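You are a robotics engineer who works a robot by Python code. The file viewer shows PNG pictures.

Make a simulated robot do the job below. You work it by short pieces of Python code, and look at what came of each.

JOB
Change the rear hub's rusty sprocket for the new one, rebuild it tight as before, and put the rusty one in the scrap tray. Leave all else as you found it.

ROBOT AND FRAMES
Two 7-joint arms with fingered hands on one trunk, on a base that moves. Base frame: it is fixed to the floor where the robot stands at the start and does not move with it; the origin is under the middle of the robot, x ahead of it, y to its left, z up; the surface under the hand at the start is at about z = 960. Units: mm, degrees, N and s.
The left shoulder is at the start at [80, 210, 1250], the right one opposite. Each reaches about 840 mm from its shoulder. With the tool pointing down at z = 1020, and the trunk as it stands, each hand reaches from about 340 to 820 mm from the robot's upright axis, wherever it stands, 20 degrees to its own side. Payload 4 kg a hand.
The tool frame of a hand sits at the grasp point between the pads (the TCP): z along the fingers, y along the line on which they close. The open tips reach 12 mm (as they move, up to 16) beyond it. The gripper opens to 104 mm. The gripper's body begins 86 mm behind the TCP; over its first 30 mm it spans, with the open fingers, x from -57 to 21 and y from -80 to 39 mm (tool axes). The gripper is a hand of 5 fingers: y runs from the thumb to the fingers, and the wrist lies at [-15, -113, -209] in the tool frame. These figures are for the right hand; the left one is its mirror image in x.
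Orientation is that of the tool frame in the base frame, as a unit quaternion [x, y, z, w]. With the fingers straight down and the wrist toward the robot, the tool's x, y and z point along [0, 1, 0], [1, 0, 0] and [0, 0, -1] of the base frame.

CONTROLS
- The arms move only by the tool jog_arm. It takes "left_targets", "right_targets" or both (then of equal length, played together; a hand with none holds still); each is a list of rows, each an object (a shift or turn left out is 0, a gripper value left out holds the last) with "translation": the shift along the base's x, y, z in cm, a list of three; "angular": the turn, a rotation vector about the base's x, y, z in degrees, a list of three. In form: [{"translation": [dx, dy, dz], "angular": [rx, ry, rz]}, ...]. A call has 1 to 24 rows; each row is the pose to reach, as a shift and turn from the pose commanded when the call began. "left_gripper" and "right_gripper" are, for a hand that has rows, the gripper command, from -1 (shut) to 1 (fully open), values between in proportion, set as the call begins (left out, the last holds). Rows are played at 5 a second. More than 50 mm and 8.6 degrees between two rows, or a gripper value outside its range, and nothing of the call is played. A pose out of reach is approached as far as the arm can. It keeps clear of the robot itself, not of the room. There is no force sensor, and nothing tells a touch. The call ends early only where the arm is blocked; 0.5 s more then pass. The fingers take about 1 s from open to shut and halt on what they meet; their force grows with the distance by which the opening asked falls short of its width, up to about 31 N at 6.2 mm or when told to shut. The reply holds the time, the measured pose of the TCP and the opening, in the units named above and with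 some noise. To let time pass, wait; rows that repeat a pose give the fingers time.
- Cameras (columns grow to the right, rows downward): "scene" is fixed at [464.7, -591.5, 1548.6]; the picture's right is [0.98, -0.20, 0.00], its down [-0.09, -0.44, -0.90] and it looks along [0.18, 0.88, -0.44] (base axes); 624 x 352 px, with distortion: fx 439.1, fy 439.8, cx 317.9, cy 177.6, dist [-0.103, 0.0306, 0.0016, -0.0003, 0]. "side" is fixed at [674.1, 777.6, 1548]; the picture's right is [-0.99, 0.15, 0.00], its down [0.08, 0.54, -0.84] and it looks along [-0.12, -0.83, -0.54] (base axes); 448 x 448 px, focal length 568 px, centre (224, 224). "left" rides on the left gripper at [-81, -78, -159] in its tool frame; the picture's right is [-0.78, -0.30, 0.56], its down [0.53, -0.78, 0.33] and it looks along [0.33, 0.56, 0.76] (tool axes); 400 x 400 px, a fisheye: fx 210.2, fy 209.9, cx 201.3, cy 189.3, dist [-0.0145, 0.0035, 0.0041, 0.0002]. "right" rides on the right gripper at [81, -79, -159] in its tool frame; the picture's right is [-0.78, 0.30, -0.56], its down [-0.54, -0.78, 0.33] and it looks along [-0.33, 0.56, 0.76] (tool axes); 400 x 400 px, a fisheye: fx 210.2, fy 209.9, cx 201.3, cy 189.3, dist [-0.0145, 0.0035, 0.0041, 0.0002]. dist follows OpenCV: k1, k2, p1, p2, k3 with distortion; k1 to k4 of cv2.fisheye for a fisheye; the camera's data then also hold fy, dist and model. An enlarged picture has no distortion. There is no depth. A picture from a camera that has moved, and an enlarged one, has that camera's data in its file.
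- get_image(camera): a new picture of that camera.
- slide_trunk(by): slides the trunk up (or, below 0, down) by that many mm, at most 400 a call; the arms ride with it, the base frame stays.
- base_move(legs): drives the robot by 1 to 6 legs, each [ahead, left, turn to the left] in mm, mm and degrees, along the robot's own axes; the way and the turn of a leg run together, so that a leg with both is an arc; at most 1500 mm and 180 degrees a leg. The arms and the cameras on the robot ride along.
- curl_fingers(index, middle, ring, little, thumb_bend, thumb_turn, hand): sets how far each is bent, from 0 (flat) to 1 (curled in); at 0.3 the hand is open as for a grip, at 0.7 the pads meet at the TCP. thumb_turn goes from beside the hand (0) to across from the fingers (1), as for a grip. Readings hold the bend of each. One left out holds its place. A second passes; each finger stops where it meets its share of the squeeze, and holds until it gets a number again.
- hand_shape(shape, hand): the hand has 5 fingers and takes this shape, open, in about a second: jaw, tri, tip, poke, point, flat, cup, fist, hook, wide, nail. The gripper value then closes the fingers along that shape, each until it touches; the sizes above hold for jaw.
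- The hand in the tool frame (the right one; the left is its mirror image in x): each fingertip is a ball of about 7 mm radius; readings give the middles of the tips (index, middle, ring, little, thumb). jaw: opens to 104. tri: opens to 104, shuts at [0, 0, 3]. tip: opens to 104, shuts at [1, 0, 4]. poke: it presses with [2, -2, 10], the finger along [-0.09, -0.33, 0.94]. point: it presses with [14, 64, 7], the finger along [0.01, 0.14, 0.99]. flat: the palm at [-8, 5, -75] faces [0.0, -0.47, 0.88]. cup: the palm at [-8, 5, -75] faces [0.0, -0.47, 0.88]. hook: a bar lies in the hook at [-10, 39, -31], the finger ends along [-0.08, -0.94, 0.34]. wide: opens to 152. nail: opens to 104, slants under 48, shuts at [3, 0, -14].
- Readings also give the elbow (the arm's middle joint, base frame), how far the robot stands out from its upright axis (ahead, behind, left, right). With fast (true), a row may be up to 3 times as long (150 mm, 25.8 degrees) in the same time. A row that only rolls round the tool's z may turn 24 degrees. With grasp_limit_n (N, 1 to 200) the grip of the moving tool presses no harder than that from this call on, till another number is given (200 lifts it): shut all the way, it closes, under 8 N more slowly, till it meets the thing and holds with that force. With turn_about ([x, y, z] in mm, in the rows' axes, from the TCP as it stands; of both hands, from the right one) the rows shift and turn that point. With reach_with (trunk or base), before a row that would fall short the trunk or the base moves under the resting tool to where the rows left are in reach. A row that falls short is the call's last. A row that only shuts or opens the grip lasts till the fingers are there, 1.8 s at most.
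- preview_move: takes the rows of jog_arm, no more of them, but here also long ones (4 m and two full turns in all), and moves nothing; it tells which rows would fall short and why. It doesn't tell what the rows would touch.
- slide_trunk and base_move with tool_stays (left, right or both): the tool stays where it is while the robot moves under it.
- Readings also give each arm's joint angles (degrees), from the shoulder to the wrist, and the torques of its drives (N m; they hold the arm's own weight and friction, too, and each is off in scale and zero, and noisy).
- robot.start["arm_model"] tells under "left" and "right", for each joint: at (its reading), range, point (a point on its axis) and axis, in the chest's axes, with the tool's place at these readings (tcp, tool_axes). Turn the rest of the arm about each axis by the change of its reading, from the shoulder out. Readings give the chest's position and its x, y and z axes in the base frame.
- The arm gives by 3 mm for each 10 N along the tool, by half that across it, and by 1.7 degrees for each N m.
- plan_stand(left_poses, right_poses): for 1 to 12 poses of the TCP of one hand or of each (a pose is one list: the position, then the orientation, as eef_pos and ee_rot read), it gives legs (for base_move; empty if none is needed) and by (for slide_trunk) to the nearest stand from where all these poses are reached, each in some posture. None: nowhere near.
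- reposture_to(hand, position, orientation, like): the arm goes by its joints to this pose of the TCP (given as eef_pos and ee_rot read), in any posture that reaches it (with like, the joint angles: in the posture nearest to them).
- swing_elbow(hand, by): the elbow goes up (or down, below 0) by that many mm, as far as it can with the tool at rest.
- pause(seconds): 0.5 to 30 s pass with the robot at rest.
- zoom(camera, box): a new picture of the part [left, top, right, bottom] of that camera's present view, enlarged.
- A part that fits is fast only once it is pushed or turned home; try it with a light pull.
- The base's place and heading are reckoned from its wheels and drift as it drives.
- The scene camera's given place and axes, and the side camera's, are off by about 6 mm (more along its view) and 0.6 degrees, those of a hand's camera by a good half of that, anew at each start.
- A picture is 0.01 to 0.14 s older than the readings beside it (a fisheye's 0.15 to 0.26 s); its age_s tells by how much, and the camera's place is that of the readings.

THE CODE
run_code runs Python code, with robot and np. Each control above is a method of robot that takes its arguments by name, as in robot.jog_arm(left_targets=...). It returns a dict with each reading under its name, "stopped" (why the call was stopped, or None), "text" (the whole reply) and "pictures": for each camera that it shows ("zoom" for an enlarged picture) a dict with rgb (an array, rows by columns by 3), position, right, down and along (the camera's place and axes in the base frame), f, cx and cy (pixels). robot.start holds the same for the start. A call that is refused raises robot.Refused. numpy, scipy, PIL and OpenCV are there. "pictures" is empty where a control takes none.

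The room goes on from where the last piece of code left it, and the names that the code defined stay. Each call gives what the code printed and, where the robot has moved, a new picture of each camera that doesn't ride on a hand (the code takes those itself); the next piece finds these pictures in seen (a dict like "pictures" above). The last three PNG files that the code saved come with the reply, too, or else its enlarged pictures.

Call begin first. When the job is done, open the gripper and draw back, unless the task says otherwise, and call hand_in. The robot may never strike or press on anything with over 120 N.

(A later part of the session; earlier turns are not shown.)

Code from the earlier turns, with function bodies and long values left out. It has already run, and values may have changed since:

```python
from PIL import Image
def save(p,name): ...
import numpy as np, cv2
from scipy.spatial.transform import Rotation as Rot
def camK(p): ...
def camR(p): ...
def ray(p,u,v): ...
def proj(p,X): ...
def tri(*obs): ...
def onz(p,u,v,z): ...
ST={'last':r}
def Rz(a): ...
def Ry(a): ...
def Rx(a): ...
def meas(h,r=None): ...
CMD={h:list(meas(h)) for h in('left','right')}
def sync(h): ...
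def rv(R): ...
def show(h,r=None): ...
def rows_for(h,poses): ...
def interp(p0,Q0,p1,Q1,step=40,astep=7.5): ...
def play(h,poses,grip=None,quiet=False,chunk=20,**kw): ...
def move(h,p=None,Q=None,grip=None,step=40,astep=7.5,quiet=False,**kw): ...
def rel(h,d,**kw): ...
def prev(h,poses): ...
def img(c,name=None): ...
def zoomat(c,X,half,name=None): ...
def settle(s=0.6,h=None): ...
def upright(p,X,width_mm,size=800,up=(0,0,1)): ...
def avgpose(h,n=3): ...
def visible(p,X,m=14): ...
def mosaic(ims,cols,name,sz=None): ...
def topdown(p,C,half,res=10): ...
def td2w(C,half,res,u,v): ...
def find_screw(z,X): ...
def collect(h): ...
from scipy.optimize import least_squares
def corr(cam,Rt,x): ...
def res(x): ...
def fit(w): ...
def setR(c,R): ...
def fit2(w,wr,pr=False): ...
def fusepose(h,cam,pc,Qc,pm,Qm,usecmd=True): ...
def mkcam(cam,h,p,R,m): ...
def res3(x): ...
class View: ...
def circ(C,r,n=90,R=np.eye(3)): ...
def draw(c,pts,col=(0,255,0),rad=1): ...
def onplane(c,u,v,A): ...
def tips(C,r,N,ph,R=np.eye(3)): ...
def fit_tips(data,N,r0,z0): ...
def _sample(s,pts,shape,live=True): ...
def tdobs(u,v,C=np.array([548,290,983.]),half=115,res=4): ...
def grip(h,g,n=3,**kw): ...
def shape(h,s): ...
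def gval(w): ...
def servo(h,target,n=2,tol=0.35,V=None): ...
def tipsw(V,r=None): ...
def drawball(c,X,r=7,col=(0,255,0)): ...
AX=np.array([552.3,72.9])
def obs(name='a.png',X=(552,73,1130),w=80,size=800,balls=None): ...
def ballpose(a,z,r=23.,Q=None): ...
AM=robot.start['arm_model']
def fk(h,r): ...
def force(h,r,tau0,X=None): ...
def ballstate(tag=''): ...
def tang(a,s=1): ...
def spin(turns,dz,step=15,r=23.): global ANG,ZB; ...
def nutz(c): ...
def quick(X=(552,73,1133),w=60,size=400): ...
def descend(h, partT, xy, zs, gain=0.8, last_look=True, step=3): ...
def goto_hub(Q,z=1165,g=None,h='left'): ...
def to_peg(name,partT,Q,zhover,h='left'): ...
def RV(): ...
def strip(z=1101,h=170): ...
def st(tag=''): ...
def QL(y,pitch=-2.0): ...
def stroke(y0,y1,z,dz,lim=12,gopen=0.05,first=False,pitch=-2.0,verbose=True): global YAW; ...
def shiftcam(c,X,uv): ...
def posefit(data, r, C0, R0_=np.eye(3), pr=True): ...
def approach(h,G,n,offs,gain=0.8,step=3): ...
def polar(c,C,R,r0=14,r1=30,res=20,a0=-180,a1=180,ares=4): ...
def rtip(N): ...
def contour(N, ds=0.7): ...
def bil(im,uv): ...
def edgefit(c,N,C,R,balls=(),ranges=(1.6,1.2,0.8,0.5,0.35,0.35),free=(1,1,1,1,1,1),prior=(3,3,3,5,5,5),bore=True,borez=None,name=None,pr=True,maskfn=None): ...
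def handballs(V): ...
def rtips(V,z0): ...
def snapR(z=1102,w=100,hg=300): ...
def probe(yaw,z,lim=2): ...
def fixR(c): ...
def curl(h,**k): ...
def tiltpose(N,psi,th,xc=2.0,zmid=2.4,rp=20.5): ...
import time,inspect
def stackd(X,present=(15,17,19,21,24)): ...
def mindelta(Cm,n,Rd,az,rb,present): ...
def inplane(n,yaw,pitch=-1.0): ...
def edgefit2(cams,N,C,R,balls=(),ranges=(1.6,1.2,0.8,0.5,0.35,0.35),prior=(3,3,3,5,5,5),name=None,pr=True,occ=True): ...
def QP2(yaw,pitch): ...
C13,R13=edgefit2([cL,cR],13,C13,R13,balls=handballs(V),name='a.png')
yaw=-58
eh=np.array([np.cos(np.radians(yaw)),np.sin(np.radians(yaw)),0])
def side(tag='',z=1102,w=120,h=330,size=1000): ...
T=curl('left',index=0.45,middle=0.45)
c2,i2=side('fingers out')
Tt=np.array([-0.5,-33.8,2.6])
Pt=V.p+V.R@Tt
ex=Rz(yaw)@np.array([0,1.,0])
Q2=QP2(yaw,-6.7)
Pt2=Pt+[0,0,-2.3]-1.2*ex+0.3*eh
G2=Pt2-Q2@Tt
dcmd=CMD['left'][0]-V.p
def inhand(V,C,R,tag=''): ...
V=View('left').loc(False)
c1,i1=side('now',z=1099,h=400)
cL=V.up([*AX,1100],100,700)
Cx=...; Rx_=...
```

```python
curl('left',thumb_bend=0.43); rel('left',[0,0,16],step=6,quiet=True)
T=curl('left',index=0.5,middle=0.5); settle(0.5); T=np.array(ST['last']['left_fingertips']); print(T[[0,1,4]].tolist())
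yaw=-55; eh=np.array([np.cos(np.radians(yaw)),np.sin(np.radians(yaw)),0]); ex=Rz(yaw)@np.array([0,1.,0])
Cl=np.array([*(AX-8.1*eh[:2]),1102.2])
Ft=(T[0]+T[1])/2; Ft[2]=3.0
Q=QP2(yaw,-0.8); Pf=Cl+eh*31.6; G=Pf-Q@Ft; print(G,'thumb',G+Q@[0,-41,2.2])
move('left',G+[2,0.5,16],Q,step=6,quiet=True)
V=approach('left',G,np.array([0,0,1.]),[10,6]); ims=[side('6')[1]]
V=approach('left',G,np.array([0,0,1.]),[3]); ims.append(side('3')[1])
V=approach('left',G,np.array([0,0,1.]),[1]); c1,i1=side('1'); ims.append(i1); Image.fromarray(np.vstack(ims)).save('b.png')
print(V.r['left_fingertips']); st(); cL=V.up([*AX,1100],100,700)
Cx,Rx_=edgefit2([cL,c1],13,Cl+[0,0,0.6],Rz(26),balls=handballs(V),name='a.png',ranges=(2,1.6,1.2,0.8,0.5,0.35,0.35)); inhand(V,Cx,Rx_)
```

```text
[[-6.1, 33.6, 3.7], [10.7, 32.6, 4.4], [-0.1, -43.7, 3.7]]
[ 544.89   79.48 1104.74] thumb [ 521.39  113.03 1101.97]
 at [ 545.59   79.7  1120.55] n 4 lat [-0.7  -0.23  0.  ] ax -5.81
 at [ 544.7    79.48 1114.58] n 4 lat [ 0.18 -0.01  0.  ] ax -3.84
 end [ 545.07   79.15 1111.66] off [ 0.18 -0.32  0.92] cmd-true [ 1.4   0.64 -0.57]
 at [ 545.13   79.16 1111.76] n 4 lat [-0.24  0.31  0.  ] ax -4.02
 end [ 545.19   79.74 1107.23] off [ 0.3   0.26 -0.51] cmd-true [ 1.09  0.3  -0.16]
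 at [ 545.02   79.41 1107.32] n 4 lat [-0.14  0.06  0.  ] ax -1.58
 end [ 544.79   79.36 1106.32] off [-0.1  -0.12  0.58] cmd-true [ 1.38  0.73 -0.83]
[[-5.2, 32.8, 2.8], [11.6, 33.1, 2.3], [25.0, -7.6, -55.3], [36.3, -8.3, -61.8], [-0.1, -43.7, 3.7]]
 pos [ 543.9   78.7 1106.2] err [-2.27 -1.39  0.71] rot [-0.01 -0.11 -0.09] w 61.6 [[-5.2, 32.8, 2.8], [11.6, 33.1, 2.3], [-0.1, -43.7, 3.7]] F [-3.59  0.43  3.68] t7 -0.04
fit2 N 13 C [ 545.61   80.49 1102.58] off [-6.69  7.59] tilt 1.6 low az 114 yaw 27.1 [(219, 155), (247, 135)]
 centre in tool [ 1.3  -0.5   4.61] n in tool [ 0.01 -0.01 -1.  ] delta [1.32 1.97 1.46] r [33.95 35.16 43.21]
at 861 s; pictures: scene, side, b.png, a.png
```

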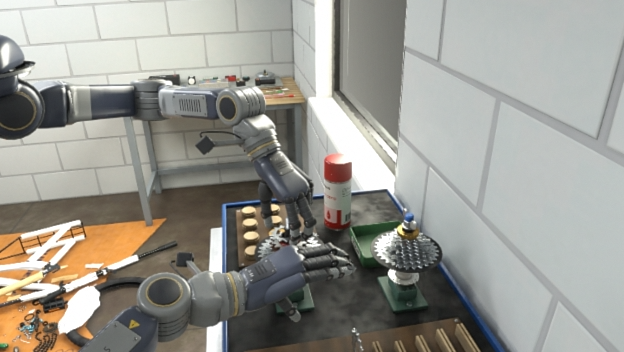

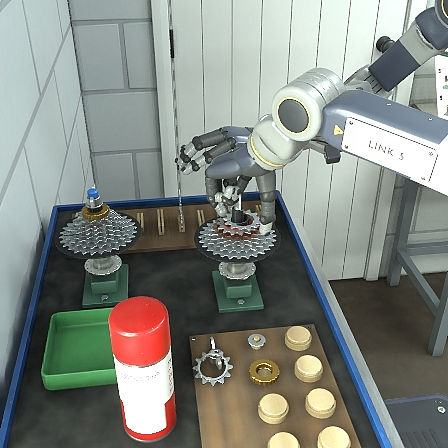

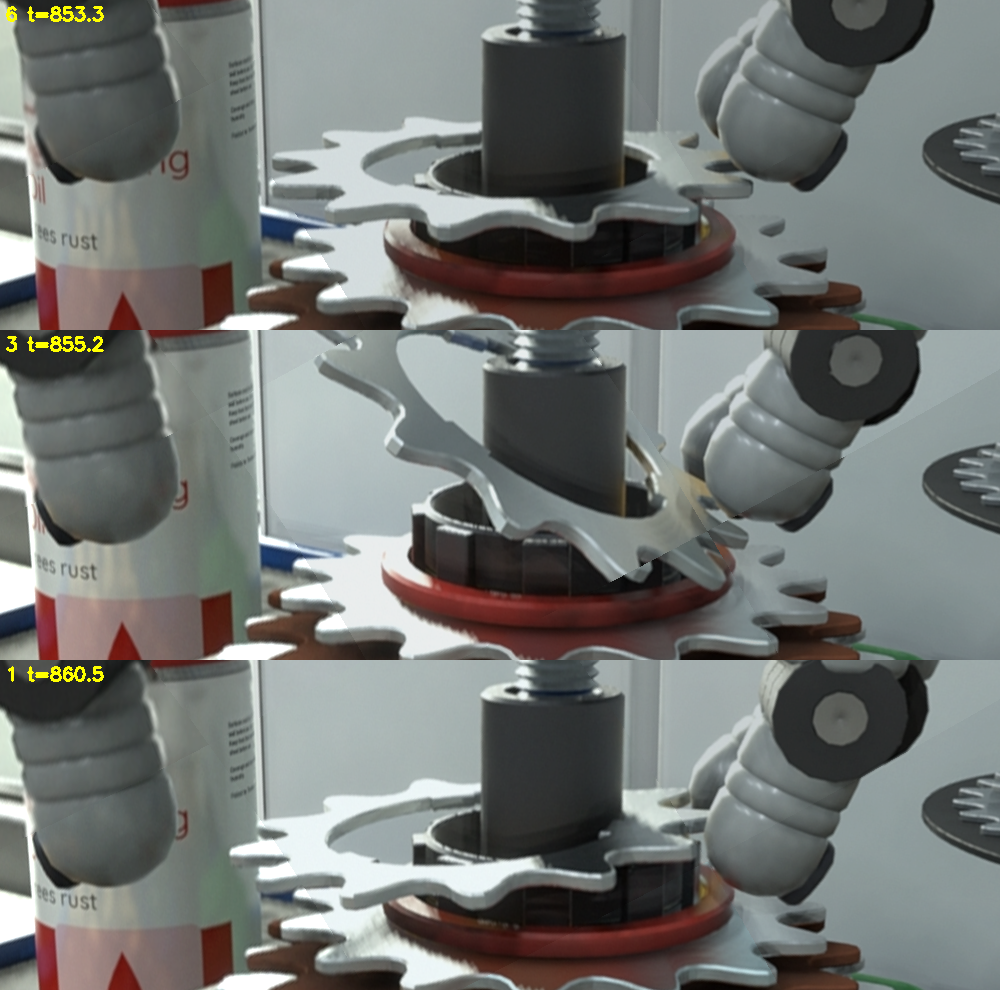

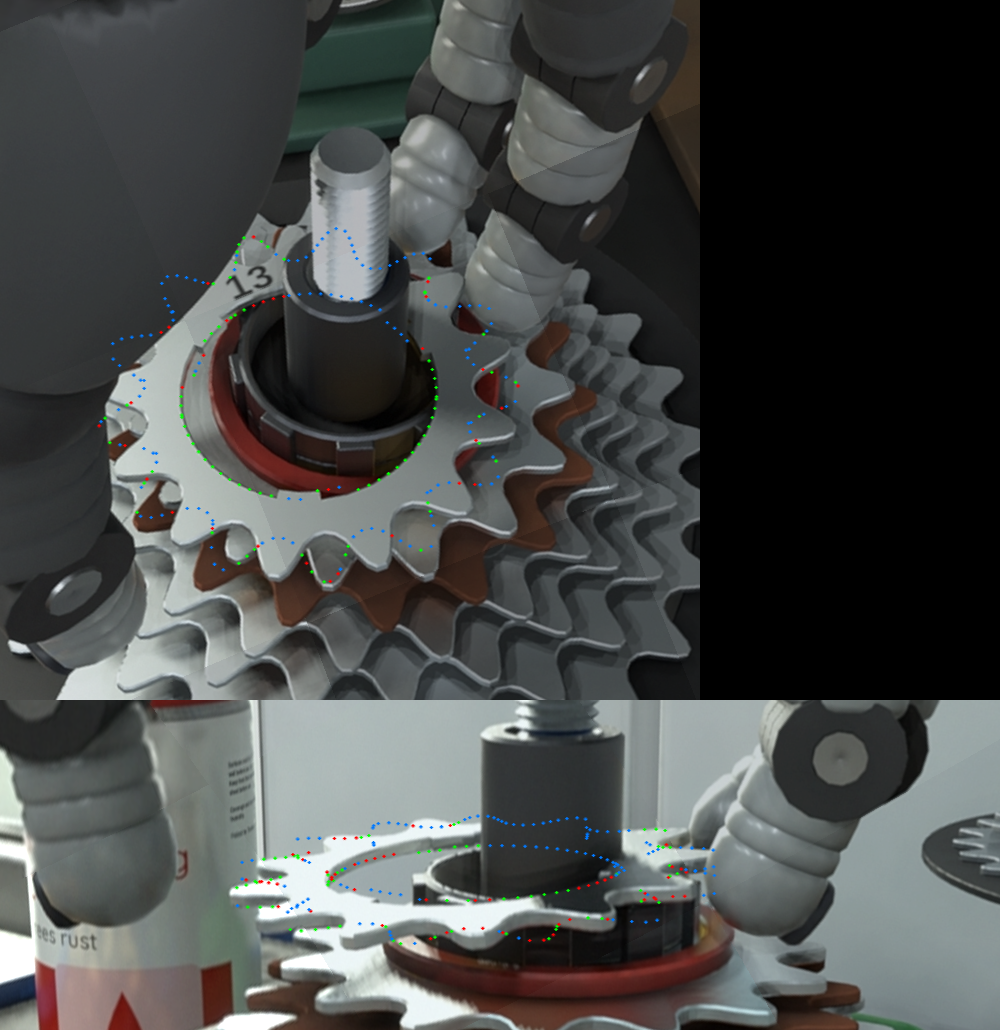

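```python
V=View('left').loc(False); c1,i1=side('now',z=1101,h=400); cL=V.up([*AX,1100],100,700)
for y0 in (12,17):
    Cx,Rx_=edgefit2([cL,c1],13,np.array([545.8,80.3,1102.4]),Rot.from_rotvec(-np.radians(3)*ex).as_matrix()@Rz(y0),balls=handballs(V),name='a.png',ranges=(2,1.6,1.2,0.8,0.5,0.35,0.35)); inhand(V,Cx,Rx_)
Image.fromarray(i1).save('b.png'); print(V.r['left_fingertips'])
```

```text
fit2 N 13 C [ 544.94   79.71 1101.75] off [-7.36  6.81] tilt 6.8 low az 121 yaw 16.3 [(323, 198), (272, 151)]
 centre in tool [ 0.33 -0.11  5.41] n in tool [ 0.01 -0.1  -0.99] delta [-0.07 -1.11  6.27] r [37.83 35.54 43.17]
fit2 N 13 C [ 545.53   79.97 1101.86] off [-6.77  7.07] tilt 11.5 low az 125 yaw 16.8 [(367, 259), (316, 191)]
 centre in tool [0.98 0.09 5.3 ] n in tool [ 0.   -0.19 -0.98] delta [-3.24 -4.07  9.72] r [37.51 34.93 42.74]
[[-0.8, 37.5, 1.5], [11.4, 33.6, 3.1], [25.0, -7.6, -55.3], [36.3, -8.3, -61.8], [-0.1, -43.7, 3.7]]
at 861 s; pictures: scene, side, a.png, b.png
```

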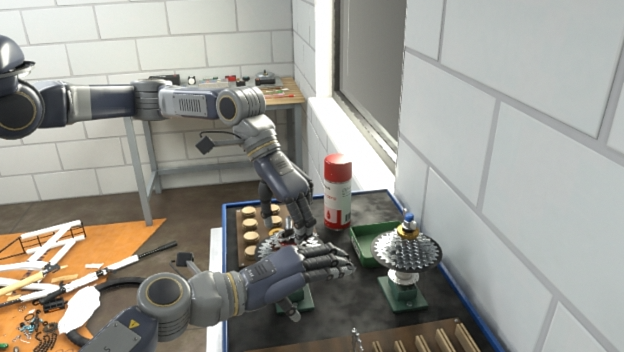

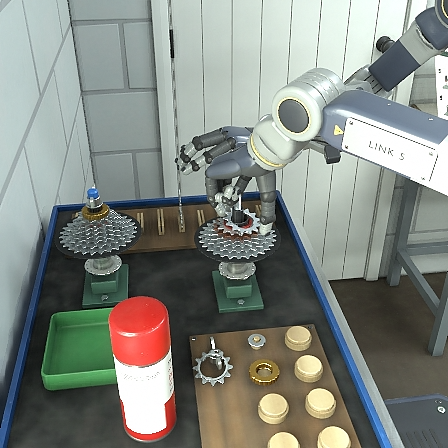

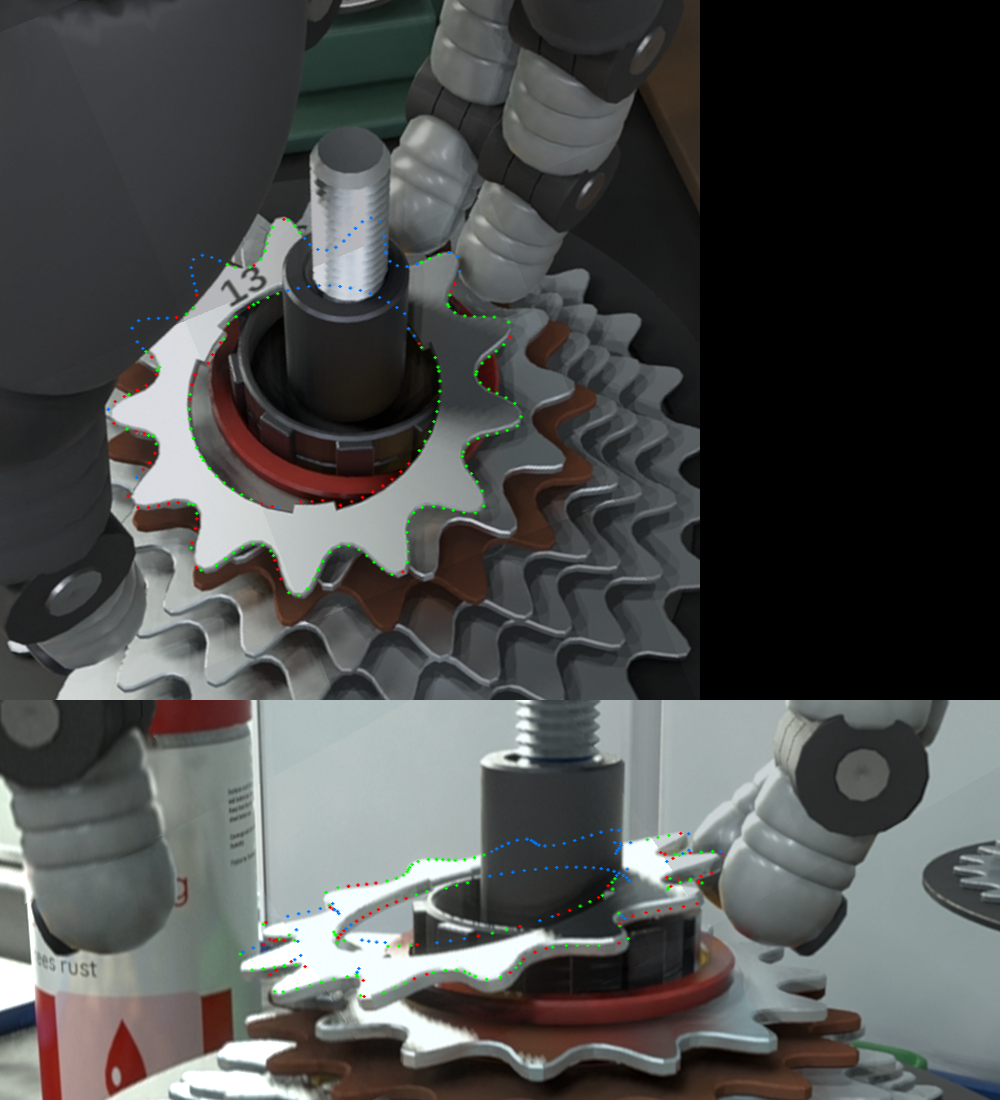

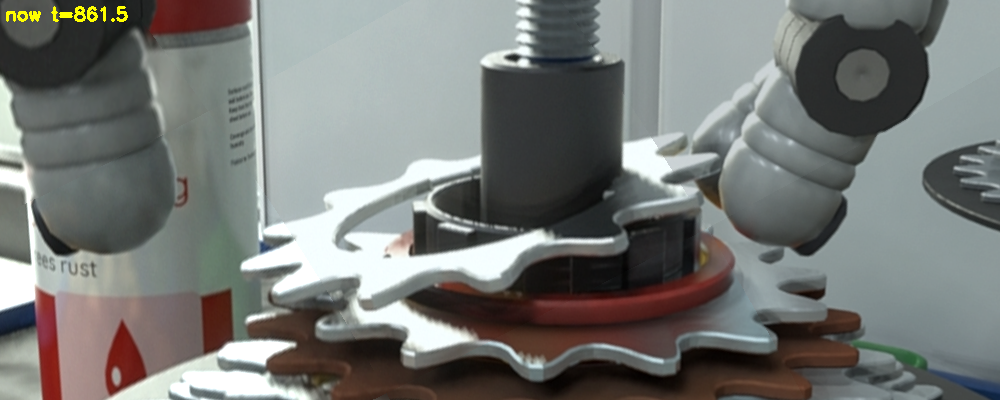

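```python
rel('left',np.r_[eh[:2]*3,8],step=4,quiet=True); rel('left',[0,0,50],step=12,quiet=True)
move('left',[AX[0]+2,AX[1]+0.5,1165],QL(-58,0),quiet=True)
ims=[]
for w in (40,24,12,3):
    ww,T=grip('left',gval(w),n=4); print(w,ww,T[[0,1,4]].tolist())
    c=RV().up([*AX,1185],130,650,hgt=450); cv2.putText(c['rgb'],str(w),(5,20),0,0.7,(255,255,0),2); ims.append(c['rgb'])
Image.fromarray(np.vstack([np.hstack(ims[0:2]),np.hstack(ims[2:4])])).save('a.png')
grip('left',gval(30),n=2)
am=robot.start['arm_model']; print(am['left']); print({k:v for k,v in ST['last'].items() if k not in('text','pictures')})
```

```text
40 40.1 [[-8.6, 27.1, 5.3], [9.0, 27.3, 4.0], [0.3, -27.4, 2.4]]
24 22.9 [[-8.0, 18.2, 4.3], [9.3, 19.3, 4.4], [-0.2, -20.8, 2.9]]
12 10.1 [[-7.3, 12.9, 3.4], [8.6, 12.8, 4.0], [-0.1, -14.9, 3.1]]
3 4.1 [[-9.0, 7.5, 3.4], [9.1, 8.1, 4.5], [0.5, -9.5, 3.7]]
{'at': [38.7, 92.38, -29.27, 78.61, 53.79, -115.52, 17.6], 'range': [[-107.0, 107.0], [-66.0, 124.0], [-147.0, 147.0], [2.0, 147.0], [-164.0, 164.0], [-115.0, 115.0], [-172.0, 172.0]], 'point': [[75.9, 209.3, 70.4], [76.1, 209.4, 0.4], [146.3, 265.6, 4.4], [304.5, 404.9, -3.7], [330.9, 364.8, 81.8], [417.3, 309.0, 258.0], [459.7, 309.0, 202.3]], 'axis': [[-0.0031, -0.0005, 1.0], [0.6253, -0.7804, 0.0015], [-0.7796, -0.6247, -0.0442], [0.5628, -0.6678, -0.4872], [-0.4233, 0.2734, -0.8638], [-0.2405, -0.9531, -0.1838], [-0.6059, -0.0005, 0.7955]], 'slides': [False, False, False, False, False, False, False], 'tcp': [531.8, 294.1, 49.3], 'tool_axes': [[0.0, 1.0, 0.0006], [1.0, 0.0, 0.0051], [0.0051, 0.0006, -1.0]]}
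{'stopped': None, 't': 871.8, 'left_eef_pos': [551.6, 73.6, 1165.4], 'left_ee_rot': [0.962, 0.274, -0.002, 0.0], 'left_width': 30.3, 'left_shape': 'tri', 'left_bend': [0.59, 0.58, 0.95, 0.96, 0.58, 1.0], 'left_fingertips': [[-8.7, 22.4, 3.7], [9.3, 22.1, 4.4], [23.9, -6.7, -54.4], [36.3, -8.3, -61.8], [-0.7, -22.6, 3.1]], 'left_joint angles': [35.6, 84.6, -76.2, 82.6, 90.9, -66.8, -13.4], 'left_joint torques': [1.56, 11.91, 9.09, 1.96, 0.12, 0.54, 0.15], 'left_elbow': [309.3, 399.6, 1307.0], 'right_eef_pos': [578.0, -58.7, 1085.3], 'right_ee_rot': [0.561, 0.733, 0.304, 0.234], 'right_width': 104.0, 'right_shape': 'jaw', 'right_bend': [0.3, 0.3, 0.3, 0.3, 0.3, 0.97], 'right_fingertips': [[5.4, 58.3, 2.7], [-10.6, 58.8, 4.1], [-28.1, 59.7, -0.2], [-42.9, 56.8, -18.5], [-0.3, -59.3, 2.1]], 'right_joint angles': [51.7, 41.2, -98.3, 102.8, -31.5, -39.4, 73.5], 'right_joint torques': [-0.29, 6.94, 4.46, 5.29, -0.99, 0.29, 0.01], 'right_elbow': [186.1, -379.3, 1116.5], "left joints allow a turn about the tool's z of": [90.0, -180.0], 'trunk travel left (down, up)': [-716.0, 124.0], 'robot x, y, heading': [1.0, 0.3, 0.0], 'stands out': [636.0, 270.0, 472.0, 453.0], 'chest position': [3.9, 1.0, 1340.2], 'chest axes': [[1.0, 0.0, -0.0028], [0.0, 1.0, -0.0001], [0.0028, 0.0001, 1.0]]}
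at 872 s; pictures: scene, side, a.png
```

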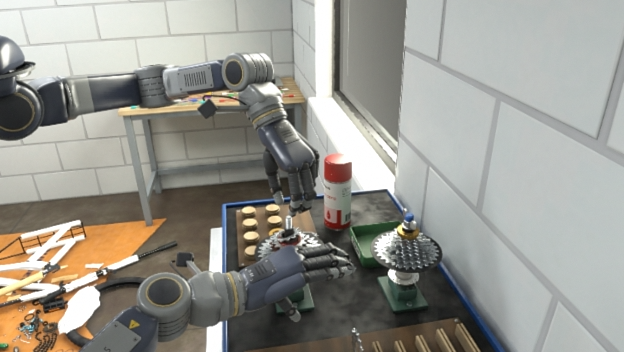

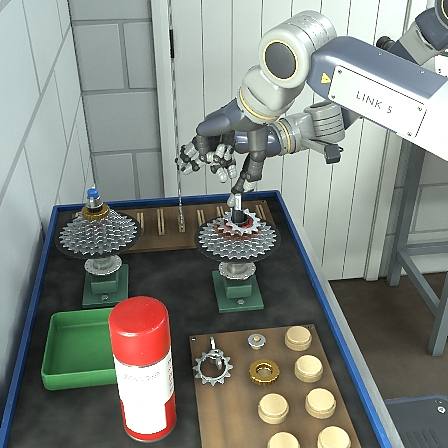

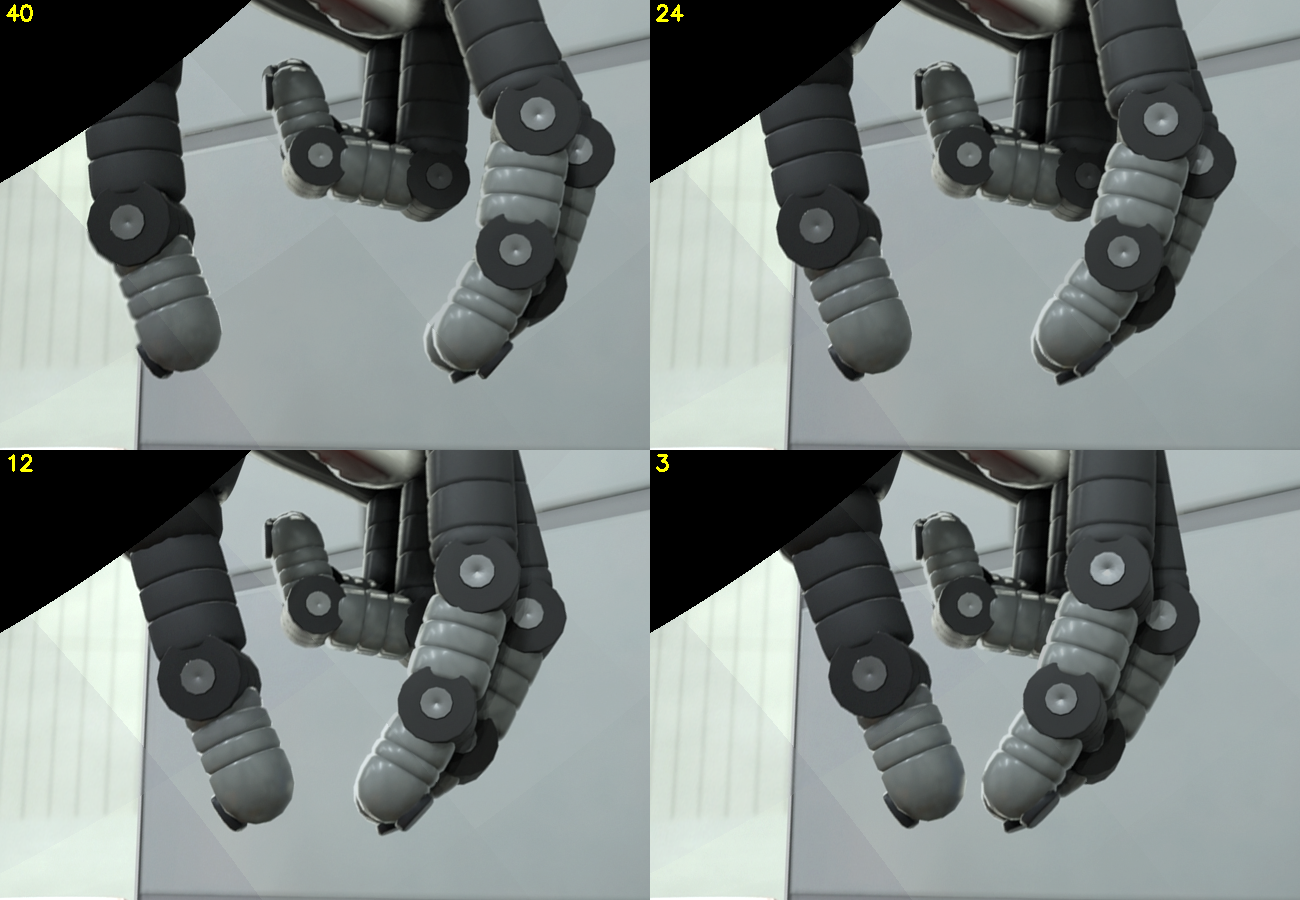

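```python
def fkq(h,q,c=None):
    m=AM[h]; d=np.array(q)-np.array(m['at']); R=np.eye(3); t=np.zeros(3); P_=[]
    for i in range(7):
        p=R@np.array(m['point'][i])+t; a=R@np.array(m['axis'][i]); P_.append(p)
        D=Rot.from_rotvec(a/np.linalg.norm(a)*np.radians(d[i])).as_matrix(); R=D@R; t=D@(t-p)+p
    c=np.array(ST['last']['chest position']) if c is None else np.array(c)
    return R@np.array(m['tcp'])+t+c,R@np.array(m['tool_axes']).T,np.array(P_)+c
def ik(h,p,Q,q0=None,tries=1,c=None,marg=4,seed=0):
    rg=np.array(AM[h]['range'],float); lo,hi=rg[:,0]+marg,rg[:,1]-marg; rs=np.random.RandomState(seed); out=[]
    for k in range(tries):
        s=np.clip(q0,lo+.1,hi-.1) if (q0 is not None and k==0) else lo+(hi-lo)*rs.rand(7)
        def f(q):
            X,R,_=fkq(h,q,c); return np.r_[X-p,3*rv(R@Q.T),0.003*(q-s)]
        r=least_squares(f,s,bounds=(lo,hi),max_nfev=60)
        if np.abs(r.fun[:6]).max()<1: out.append(r.x)
    return out
qL=np.array(ST['last']['left_joint angles']); X,R,_=fkq('left',qL); print(X,rv(R@CMD['left'][1].T))
def az(a,r=1): return r*np.array([np.cos(np.radians(a)),np.sin(np.radians(a)),0])
t0=time.time()
for nm,p,Qq in [('hub pd65',np.r_[AX,1110]+az(128,28),QP2(-52,-65)),('hub pd90',np.r_[AX,1160]+az(128,28),QP2(-52,-90)),('hub pd90 y-20',np.r_[AX,1160]+az(160,28),QP2(-20,-90)),('hub pu 130',np.r_[AX,1110]+az(130,28),QP2(130,65)),('hub pu 180',np.r_[AX,1110]+az(180,28),QP2(180,65)),('hub pu 90',np.r_[AX,1110]+az(90,28),QP2(90,65)),
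   ('rack 0',[620,-125,1035],QP2(0,0)),('rack 180',[620,-125,1035],QP2(180,0)),('board pd90',[465,265,1010],QP2(0,-90)),('board pu 180',[465,265,990],QP2(180,75)),('board pu 130',[475,285,990],QP2(130,75))]:
    s=ik('left',np.array(p,float),Qq,qL,tries=6); print(nm,len(s),[(x.round(0).astype(int).tolist(),fkq('left',x)[2][3].round(0).astype(int).tolist()) for x in s[:2]])
print(time.time()-t0)
```

```text
[ 549.19   73.43 1169.23] [ 0.05 -0.18 -0.14]
hub pd65 4 [([65, 19, -66, 86, 120, -51, -94], [103, 301, 1055]), ([6, 10, 9, 86, -81, 67, 92], [116, 211, 1042])]
hub pd90 4 [([51, 17, -55, 75, 151, -63, -120], [118, 283, 1051]), ([6, 12, 5, 75, -50, 71, 70], [123, 213, 1043])]
hub pd90 y-20 4 [([71, 32, -115, 91, 51, 53, -27], [118, 372, 1090]), ([-15, -5, 5, 91, -12, 41, 15], [38, 220, 1043])]
hub pu 130 3 [([44, 60, -72, 100, -116, 83, -4], [250, 403, 1185]), ([43, 104, -112, 100, -80, 39, 3], [278, 421, 1423])]
hub pu 180 6 [([23, 96, -103, 103, 64, -72, -93], [346, 347, 1376]), ([23, 61, -74, 103, -143, 99, 65], [312, 328, 1190])]
hub pu 90 4 [([40, 86, -93, 73, 111, -72, 118], [295, 420, 1319]), ([34, 62, -56, 73, -103, 97, -61], [287, 368, 1190])]
rack 0 4 [([-15, 79, -91, 44, 48, -65, 69], [370, 155, 1285]), ([-44, 59, 18, 44, -35, -69, 33], [255, 36, 1169])]
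rack 180 0 []
board pd90 4 [([15, -10, 5, 66, -16, 74, 17], [12, 191, 1048]), ([-10, -11, 22, 66, -7, 73, 13], [5, 216, 1050])]
board pu 180 3 [([64, 83, -135, 116, 11, -48, -84], [200, 485, 1317]), ([18, -9, -6, 116, 7, -70, 168], [17, 192, 1047])]
board pu 130 6 [([66, 97, -143, 93, -2, 19, -105], [190, 485, 1394]), ([56, 15, -24, 93, -136, 98, -72], [109, 267, 1047])]
12.62871766090393
at 872 s; pictures: none, as the robot has not moved
```

```python
def path(h,pts,step=40,astep=7.5):
    out=[]; p0,Q0=CMD[h]
    for p,Q in pts: out+=interp(p0,Q0,p,Q,step,astep); p0,Q0=np.array(p,float),Q
    return out
def prevw(h,pts):
    r=robot.preview_move(**{h+'_targets':rows_for(h,[(np.array(p,float),Q) for p,Q in pts])}); print(r['text'][:700]); return r
def PU(beta,a=180): return QP2(a,90-beta)
wl=[([540,90,1210],QP2(-58,0)),([510,90,1210],QP2(-100,10)),([490,90,1200],QP2(-140,35)),([480,80,1180],PU(30)),([500,80,1120],PU(30)),([520,80,1115],PU(15)),([525,75,1165],PU(0))]
prevw('left',wl)
wr=[([578,-59,1170],CMD['right'][1]),([578,-40,1170],QP2(55,-45)),([575,0,1170],QP2(90,-45)),([573,65,1160],QP2(90,-45)),([573,65,1115],QP2(90,-45))]
prevw('right',wr)
q=qL
for p,Qq in wl:
    s=ik('left',np.array(p,float),Qq,q); 
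    if s: q=s[0]; P_=fkq('left',q)[2]; print(q.round(0),P_[3].round(0),P_[6].round(0))
q=np.array(ST['last']['right_joint angles'])
for p,Qq in wr:
    s=ik('right',np.array(p,float),Qq,q); 
    if s: q=s[0]; P_=fkq('right',q)[2]; print(q.round(0),P_[3].round(0),P_[6].round(0))
```

```text
every row is in reach
left fingertips at the last pose, as now bent (base frame): [[527.0, 83.0, 1143.0], [527.0, 65.0, 1143.0], [468.0, 49.0, 1172.0], [461.0, 38.0, 1173.0], [526.0, 74.0, 1188.0]]
every row is in reach
right fingertips at the last pose, as now bent (base frame): [[565.0, 108.0, 1155.0], [582.0, 110.0, 1155.0], [599.0, 107.0, 1157.0], [614.0, 92.0, 1170.0], [571.0, 25.0, 1073.0]]
[ 38.  89. -72.  84.  95. -71. -13.] [ 304.  410. 1328.] [ 515.  158. 1363.]
[ 28.  92. -73.  70. 109. -92. -55.] [ 337.  367. 1346.] [ 532.  130. 1373.]
[  20.   99.  -81.   79.   99. -100.  -79.] [ 353.  329. 1384.] [ 477.   60. 1367.]
[ 27.  97. -86. 109.  75. -89. -98.] [ 335.  365. 1376.] [ 383.   65. 1318.]
[ 27.  90. -94. 106.  67. -82. -98.] [ 339.  363. 1345.] [ 403.   65. 1258.]
[  26.   87. -102.  110.   44.  -79.  -88.] [ 340.  361. 1331.] [ 390.   65. 1224.]
[  25.   89. -104.  115.   29.  -84.  -79.] [ 345.  353. 1340.] [ 372.   60. 1236.]
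[ 45.  54. -90. 110. -13. -50.  67.] [ 237. -397. 1165.] [ 428. -115. 1228.]
[  50.   78. -100.   91.   -6.   13.   82.] [ 253. -449. 1284.] [ 499. -179. 1228.]
[ 29.  81. -98.  52.  -5.  64.  81.] [ 331. -369. 1298.] [ 590. -159. 1228.]
[ 21.  80. -98.  52.  -5.  57.  81.] [ 349. -334. 1290.] [ 588.  -94. 1218.]
[ 19.  75. -98.  47.  -6.  59.  76.] [ 348. -324. 1265.] [ 588.  -94. 1173.]
at 872 s; pictures: scene, side
```

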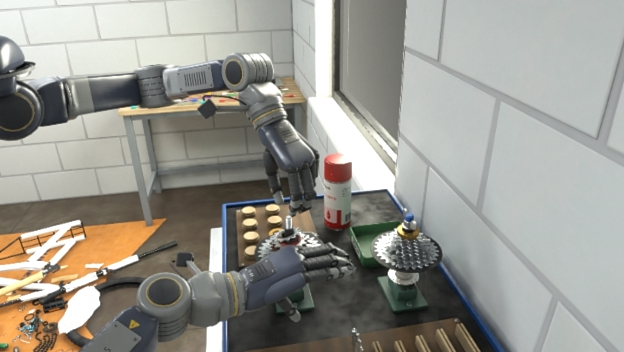

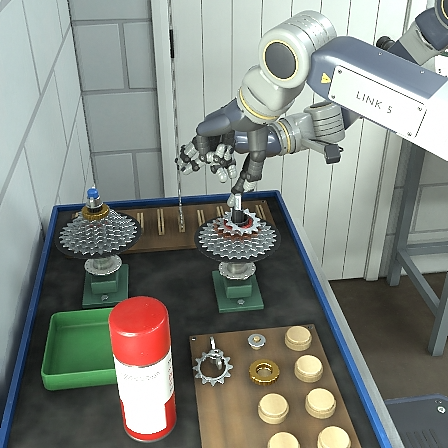

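```python
move('left',[545,85,1205],step=20,quiet=True)
move('right',[578,-70,1130],step=20,quiet=True); r=shape('right','poke'); print(r['right_fingertips'])
play('right',path('right',[([578,-70,1170],CMD['right'][1]),([578,-60,1170],QP2(55,-45)),([575,-20,1170],QP2(90,-45))]))
play('left',path('left',wl[1:4]))
print(ST['last']['left_joint angles'],ST['last']['right_joint angles'])
VL=View('left').loc(); VR=View('right',wait=0).loc()
Image.fromarray(np.hstack([cv2.resize(VL.raw['rgb'],None,fx=1.7,fy=1.7),cv2.resize(VR.raw['rgb'],None,fx=1.7,fy=1.7)])).save('a.png')
```

```text
[[1.3, 7.1, 4.6], [-8.7, -4.2, -41.2], [-25.3, -6.7, -52.5], [-39.1, -9.0, -55.3], [10.1, 0.8, -37.9]]
right t 878.6 pos [ 574.   -19.9 1169.5] err [-1.   0.1 -0.5] roterr [0.03 0.   0.  ] w 0.2 J [30.5, 85.3, -107.1, 53.8, 5.1, 65.7, 75.1] stop None
left t 883.2 pos [ 477.9   80.3 1179.6] err [-2.1  0.3 -0.4] roterr [0.03 0.02 0.11] w 30.4 J [27.4, 96.8, -86.7, 110.7, 74.6, -88.1, -96.2] stop None
[27.4, 96.8, -86.7, 110.7, 74.6, -88.1, -96.2] [30.4, 84.8, -107.2, 53.4, 5.0, 65.8, 74.7]
left loc ['p1', 'p2', 'p4'] shift [ 1.02 -0.89  0.88  0.05 -0.07  0.04] res 1.1727923176965227 tcp [ 478.57   79.36 1180.57]
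right loc ['p2'] shift [ 0.72  0.15  0.12  0.01 -0.03 -0.04] res 0.26306367746470366 tcp [ 574.52  -19.73 1170.07]
at 884 s; pictures: scene, side, a.png
```

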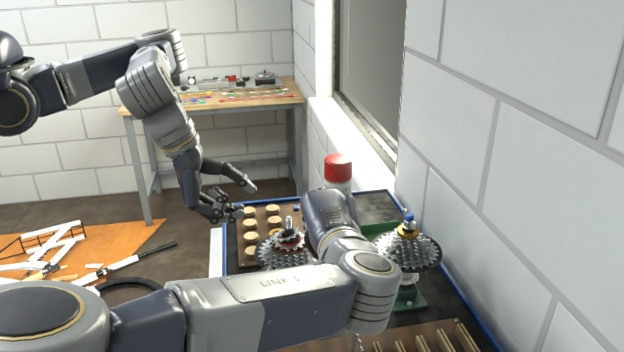

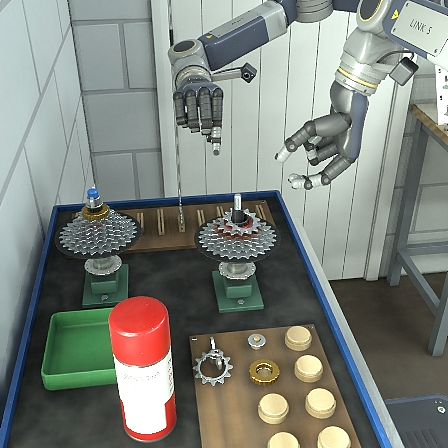

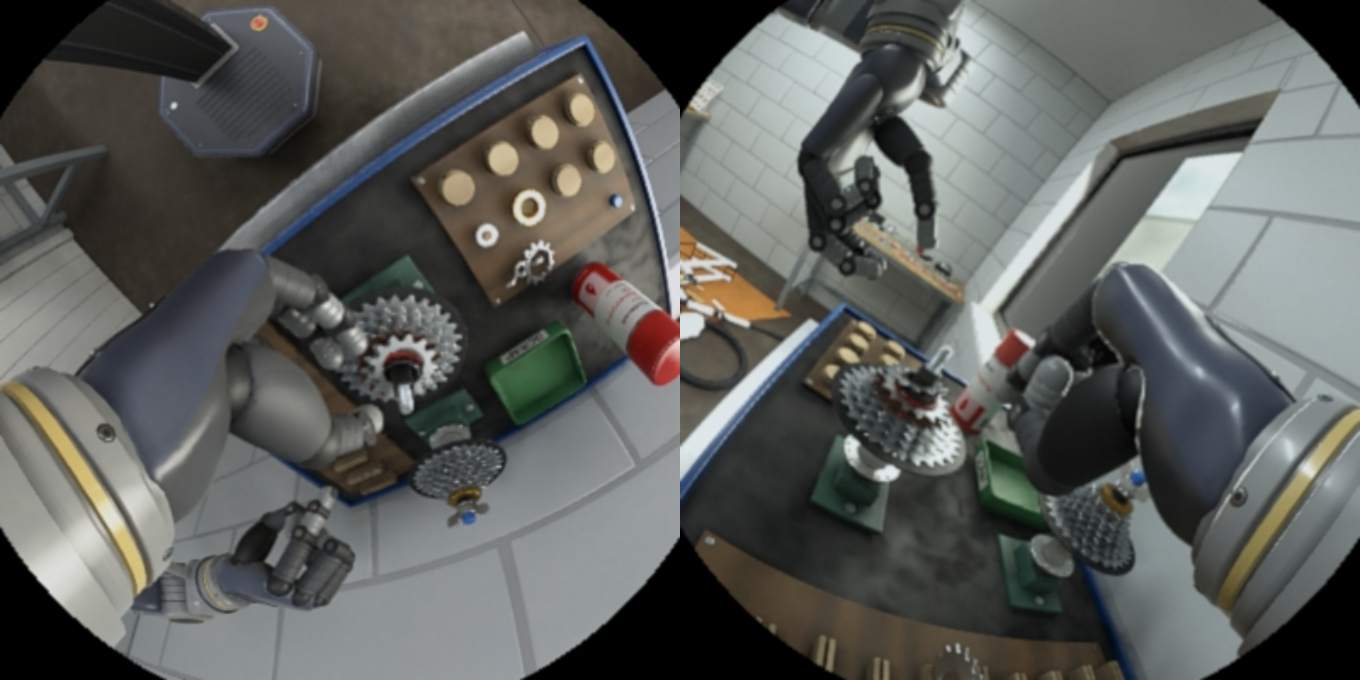

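```python
QR=QP2(90,-45)
def rball(): return np.array(ST['last']['right_fingertips'][0])
def rgo(P,step=10,**k):
    # right index ball to P
    return move('right',np.array(P,float)-CMD['right'][1]@rball()+RB,step=step,quiet=True,**k)
RB=np.array([0.5,0,0.])
rgo([573,72,1165],step=25); rgo([572,72,1130])
move('left',[490,80,1150],step=15,quiet=True)
VL=View('left').loc(); VR=View('right',wait=0).loc()
cL=VL.up([*AX,1108],110,800); cR=VR.up([*AX,1110],120,900,hgt=560)
print(rball(),tipsw(VR)[0])
Cx,Rx_=edgefit(cL,13,np.array([545.5,80,1100.6]),Rot.from_rotvec(-np.radians(14)*ex).as_matrix()@Rz(16.8),ranges=(2,1.6,1.2,0.8,0.5,0.35,0.35),name='c.png')
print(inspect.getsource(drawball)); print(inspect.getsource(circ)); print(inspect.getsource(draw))
for c in (cL,cR):
    drawball(c,tipsw(VR)[0],7); draw(c,circ([*AX,1117.8],8.5)); draw(c,circ([*AX,1140.1],4.2))
save(cL,'a.png'); save(cR,'b.png')
```

```text
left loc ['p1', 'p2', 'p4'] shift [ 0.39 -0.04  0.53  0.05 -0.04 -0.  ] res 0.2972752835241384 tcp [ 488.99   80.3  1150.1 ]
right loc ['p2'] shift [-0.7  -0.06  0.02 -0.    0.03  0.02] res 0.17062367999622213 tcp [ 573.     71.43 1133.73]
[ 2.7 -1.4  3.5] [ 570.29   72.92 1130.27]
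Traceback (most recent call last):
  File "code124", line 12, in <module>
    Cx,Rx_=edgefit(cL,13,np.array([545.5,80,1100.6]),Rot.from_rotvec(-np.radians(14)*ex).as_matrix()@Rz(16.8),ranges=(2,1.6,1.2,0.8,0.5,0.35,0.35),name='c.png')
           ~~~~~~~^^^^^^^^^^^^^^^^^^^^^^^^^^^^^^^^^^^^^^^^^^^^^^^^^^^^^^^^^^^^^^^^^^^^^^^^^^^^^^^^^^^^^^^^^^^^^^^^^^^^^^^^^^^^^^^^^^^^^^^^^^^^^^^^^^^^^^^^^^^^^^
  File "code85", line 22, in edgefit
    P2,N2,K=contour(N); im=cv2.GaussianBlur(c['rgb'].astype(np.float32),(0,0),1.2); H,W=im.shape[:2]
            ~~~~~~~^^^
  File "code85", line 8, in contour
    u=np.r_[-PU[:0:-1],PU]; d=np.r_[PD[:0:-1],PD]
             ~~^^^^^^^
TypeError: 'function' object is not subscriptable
at 888 s; pictures: scene, side, 4202_zoom.png, 4203_zoom.png, 4204_zoom.png
```

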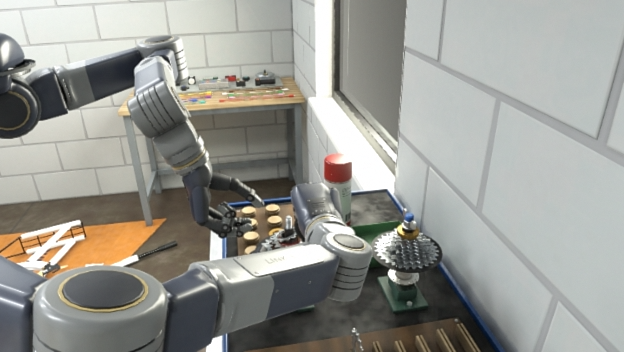

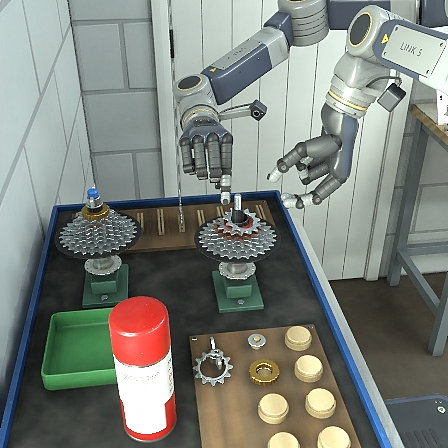

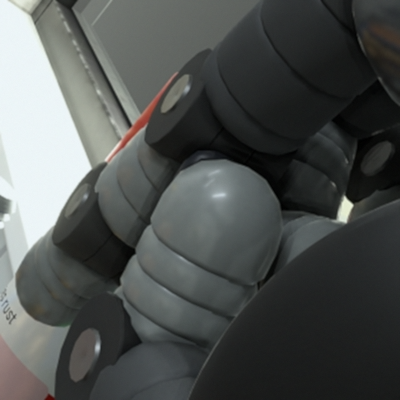

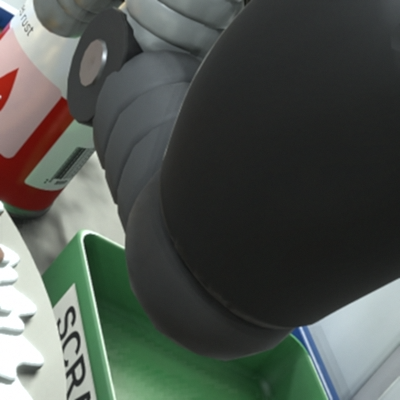

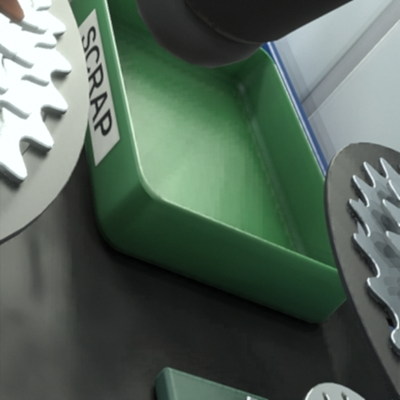

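```python
PU=np.array([0,0.056,0.127,0.205,0.28,0.38,0.5])
def PUP(beta,a=180): return QP2(a,90-beta)
Cx,Rx_=edgefit(cL,13,np.array([545.5,80,1100.6]),Rot.from_rotvec(-np.radians(14)*ex).as_matrix()@Rz(16.8),ranges=(2,1.6,1.2,0.8,0.5,0.35,0.35),name='c.png')
for c in (cL,cR):
    drawball(c,tipsw(VR)[0],7); draw(c,circ([*AX,1117.8],8.5,30)); draw(c,circ([*AX,1140.1],4.2,20))
save(cL,'a.png'); save(cR,'b.png')
```

```text
fit N 13 C [ 546.07   79.63 1100.37] rot [-13.85  -8.66  16.6 ] n 438 inl 387 med 0.062
at 888 s; pictures: c.png, a.png, b.png
```

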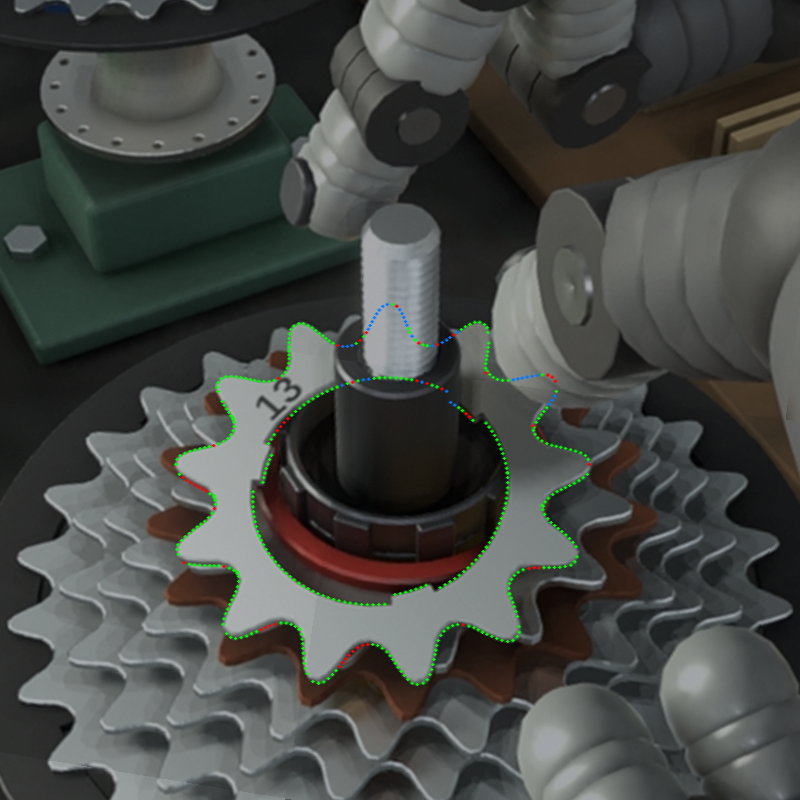

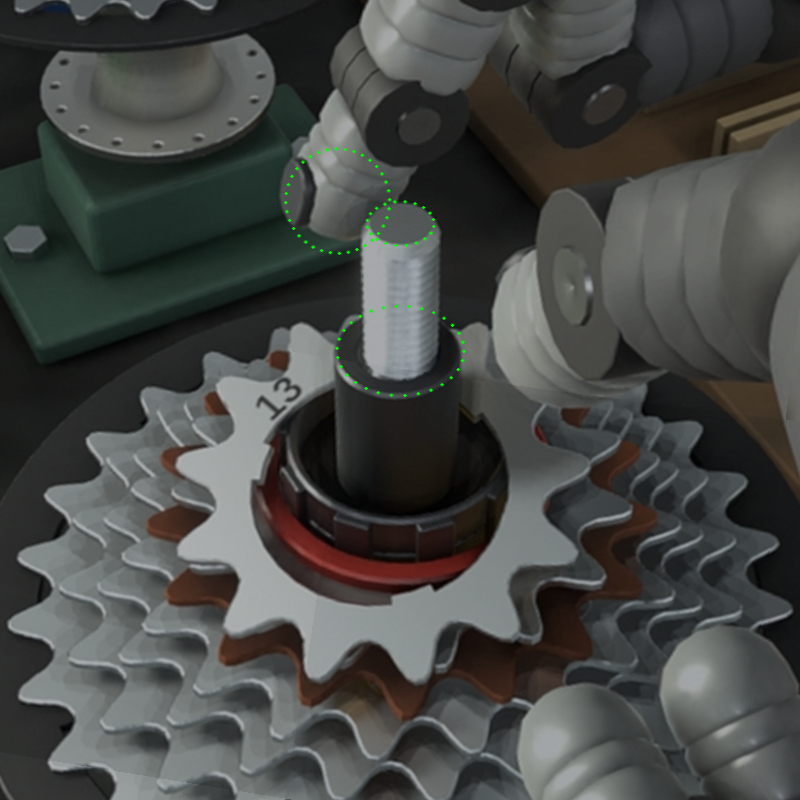

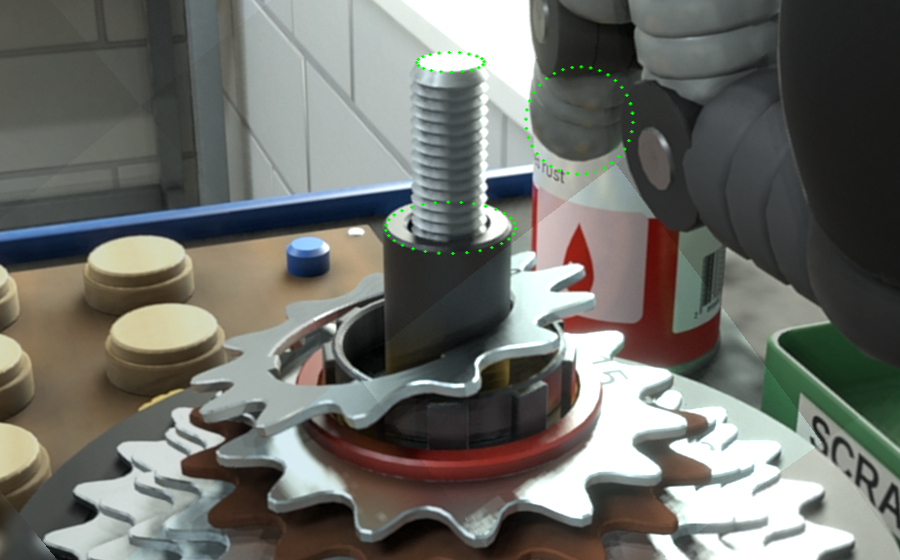

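```python
def look2(z=1108,nameL=None,nameR='b.png',wait=0.5,w=110):
    VL=View('left',wait=wait).loc(False); VR=View('right',wait=0).loc(False)
    cL=VL.up([*AX,z],w,700); cR=VR.up([AX[0]-8,AX[1]+3,z],130,950,hgt=480)
    if nameR: save(cR,nameR)
    if nameL: save(cL,nameL)
    return VL,VR,cL,cR
BOFF=np.array([0,0.3,1.8])
def rstep(P,step=3,V=None):
    V=V or View('right').loc(False); B=tipsw(V)[0]+BOFF; e=np.array(P)-B; print(' ball',B,'e',e); rel('right',e,step=step,quiet=True)
rstep([571,72.5,1118],step=6); rstep([571,72.5,1113]); rstep([571,72.5,1110]); tauR=np.array(ST['last']['right_joint torques'])
rel('right',[0,0,-2],step=1,quiet=True)
VL,VR,cL,cR=look2(nameL='a.png'); print(tipsw(VR)[0]+BOFF,rball(),force('right',ST['last'],tauR))
```

```text
ball [ 570.29   73.19 1132.04] e [  0.71  -0.69 -14.04]
 ball [ 571.3    72.51 1118.65] e [-0.3  -0.01 -5.65]
 ball [ 570.46   72.15 1113.66] e [ 0.54  0.35 -3.66]
[ 571.71   75.58 1109.66] [2.8 1.6 3.9] [0.12 0.88 0.04]
at 894 s; pictures: scene, side, b.png, a.png
```

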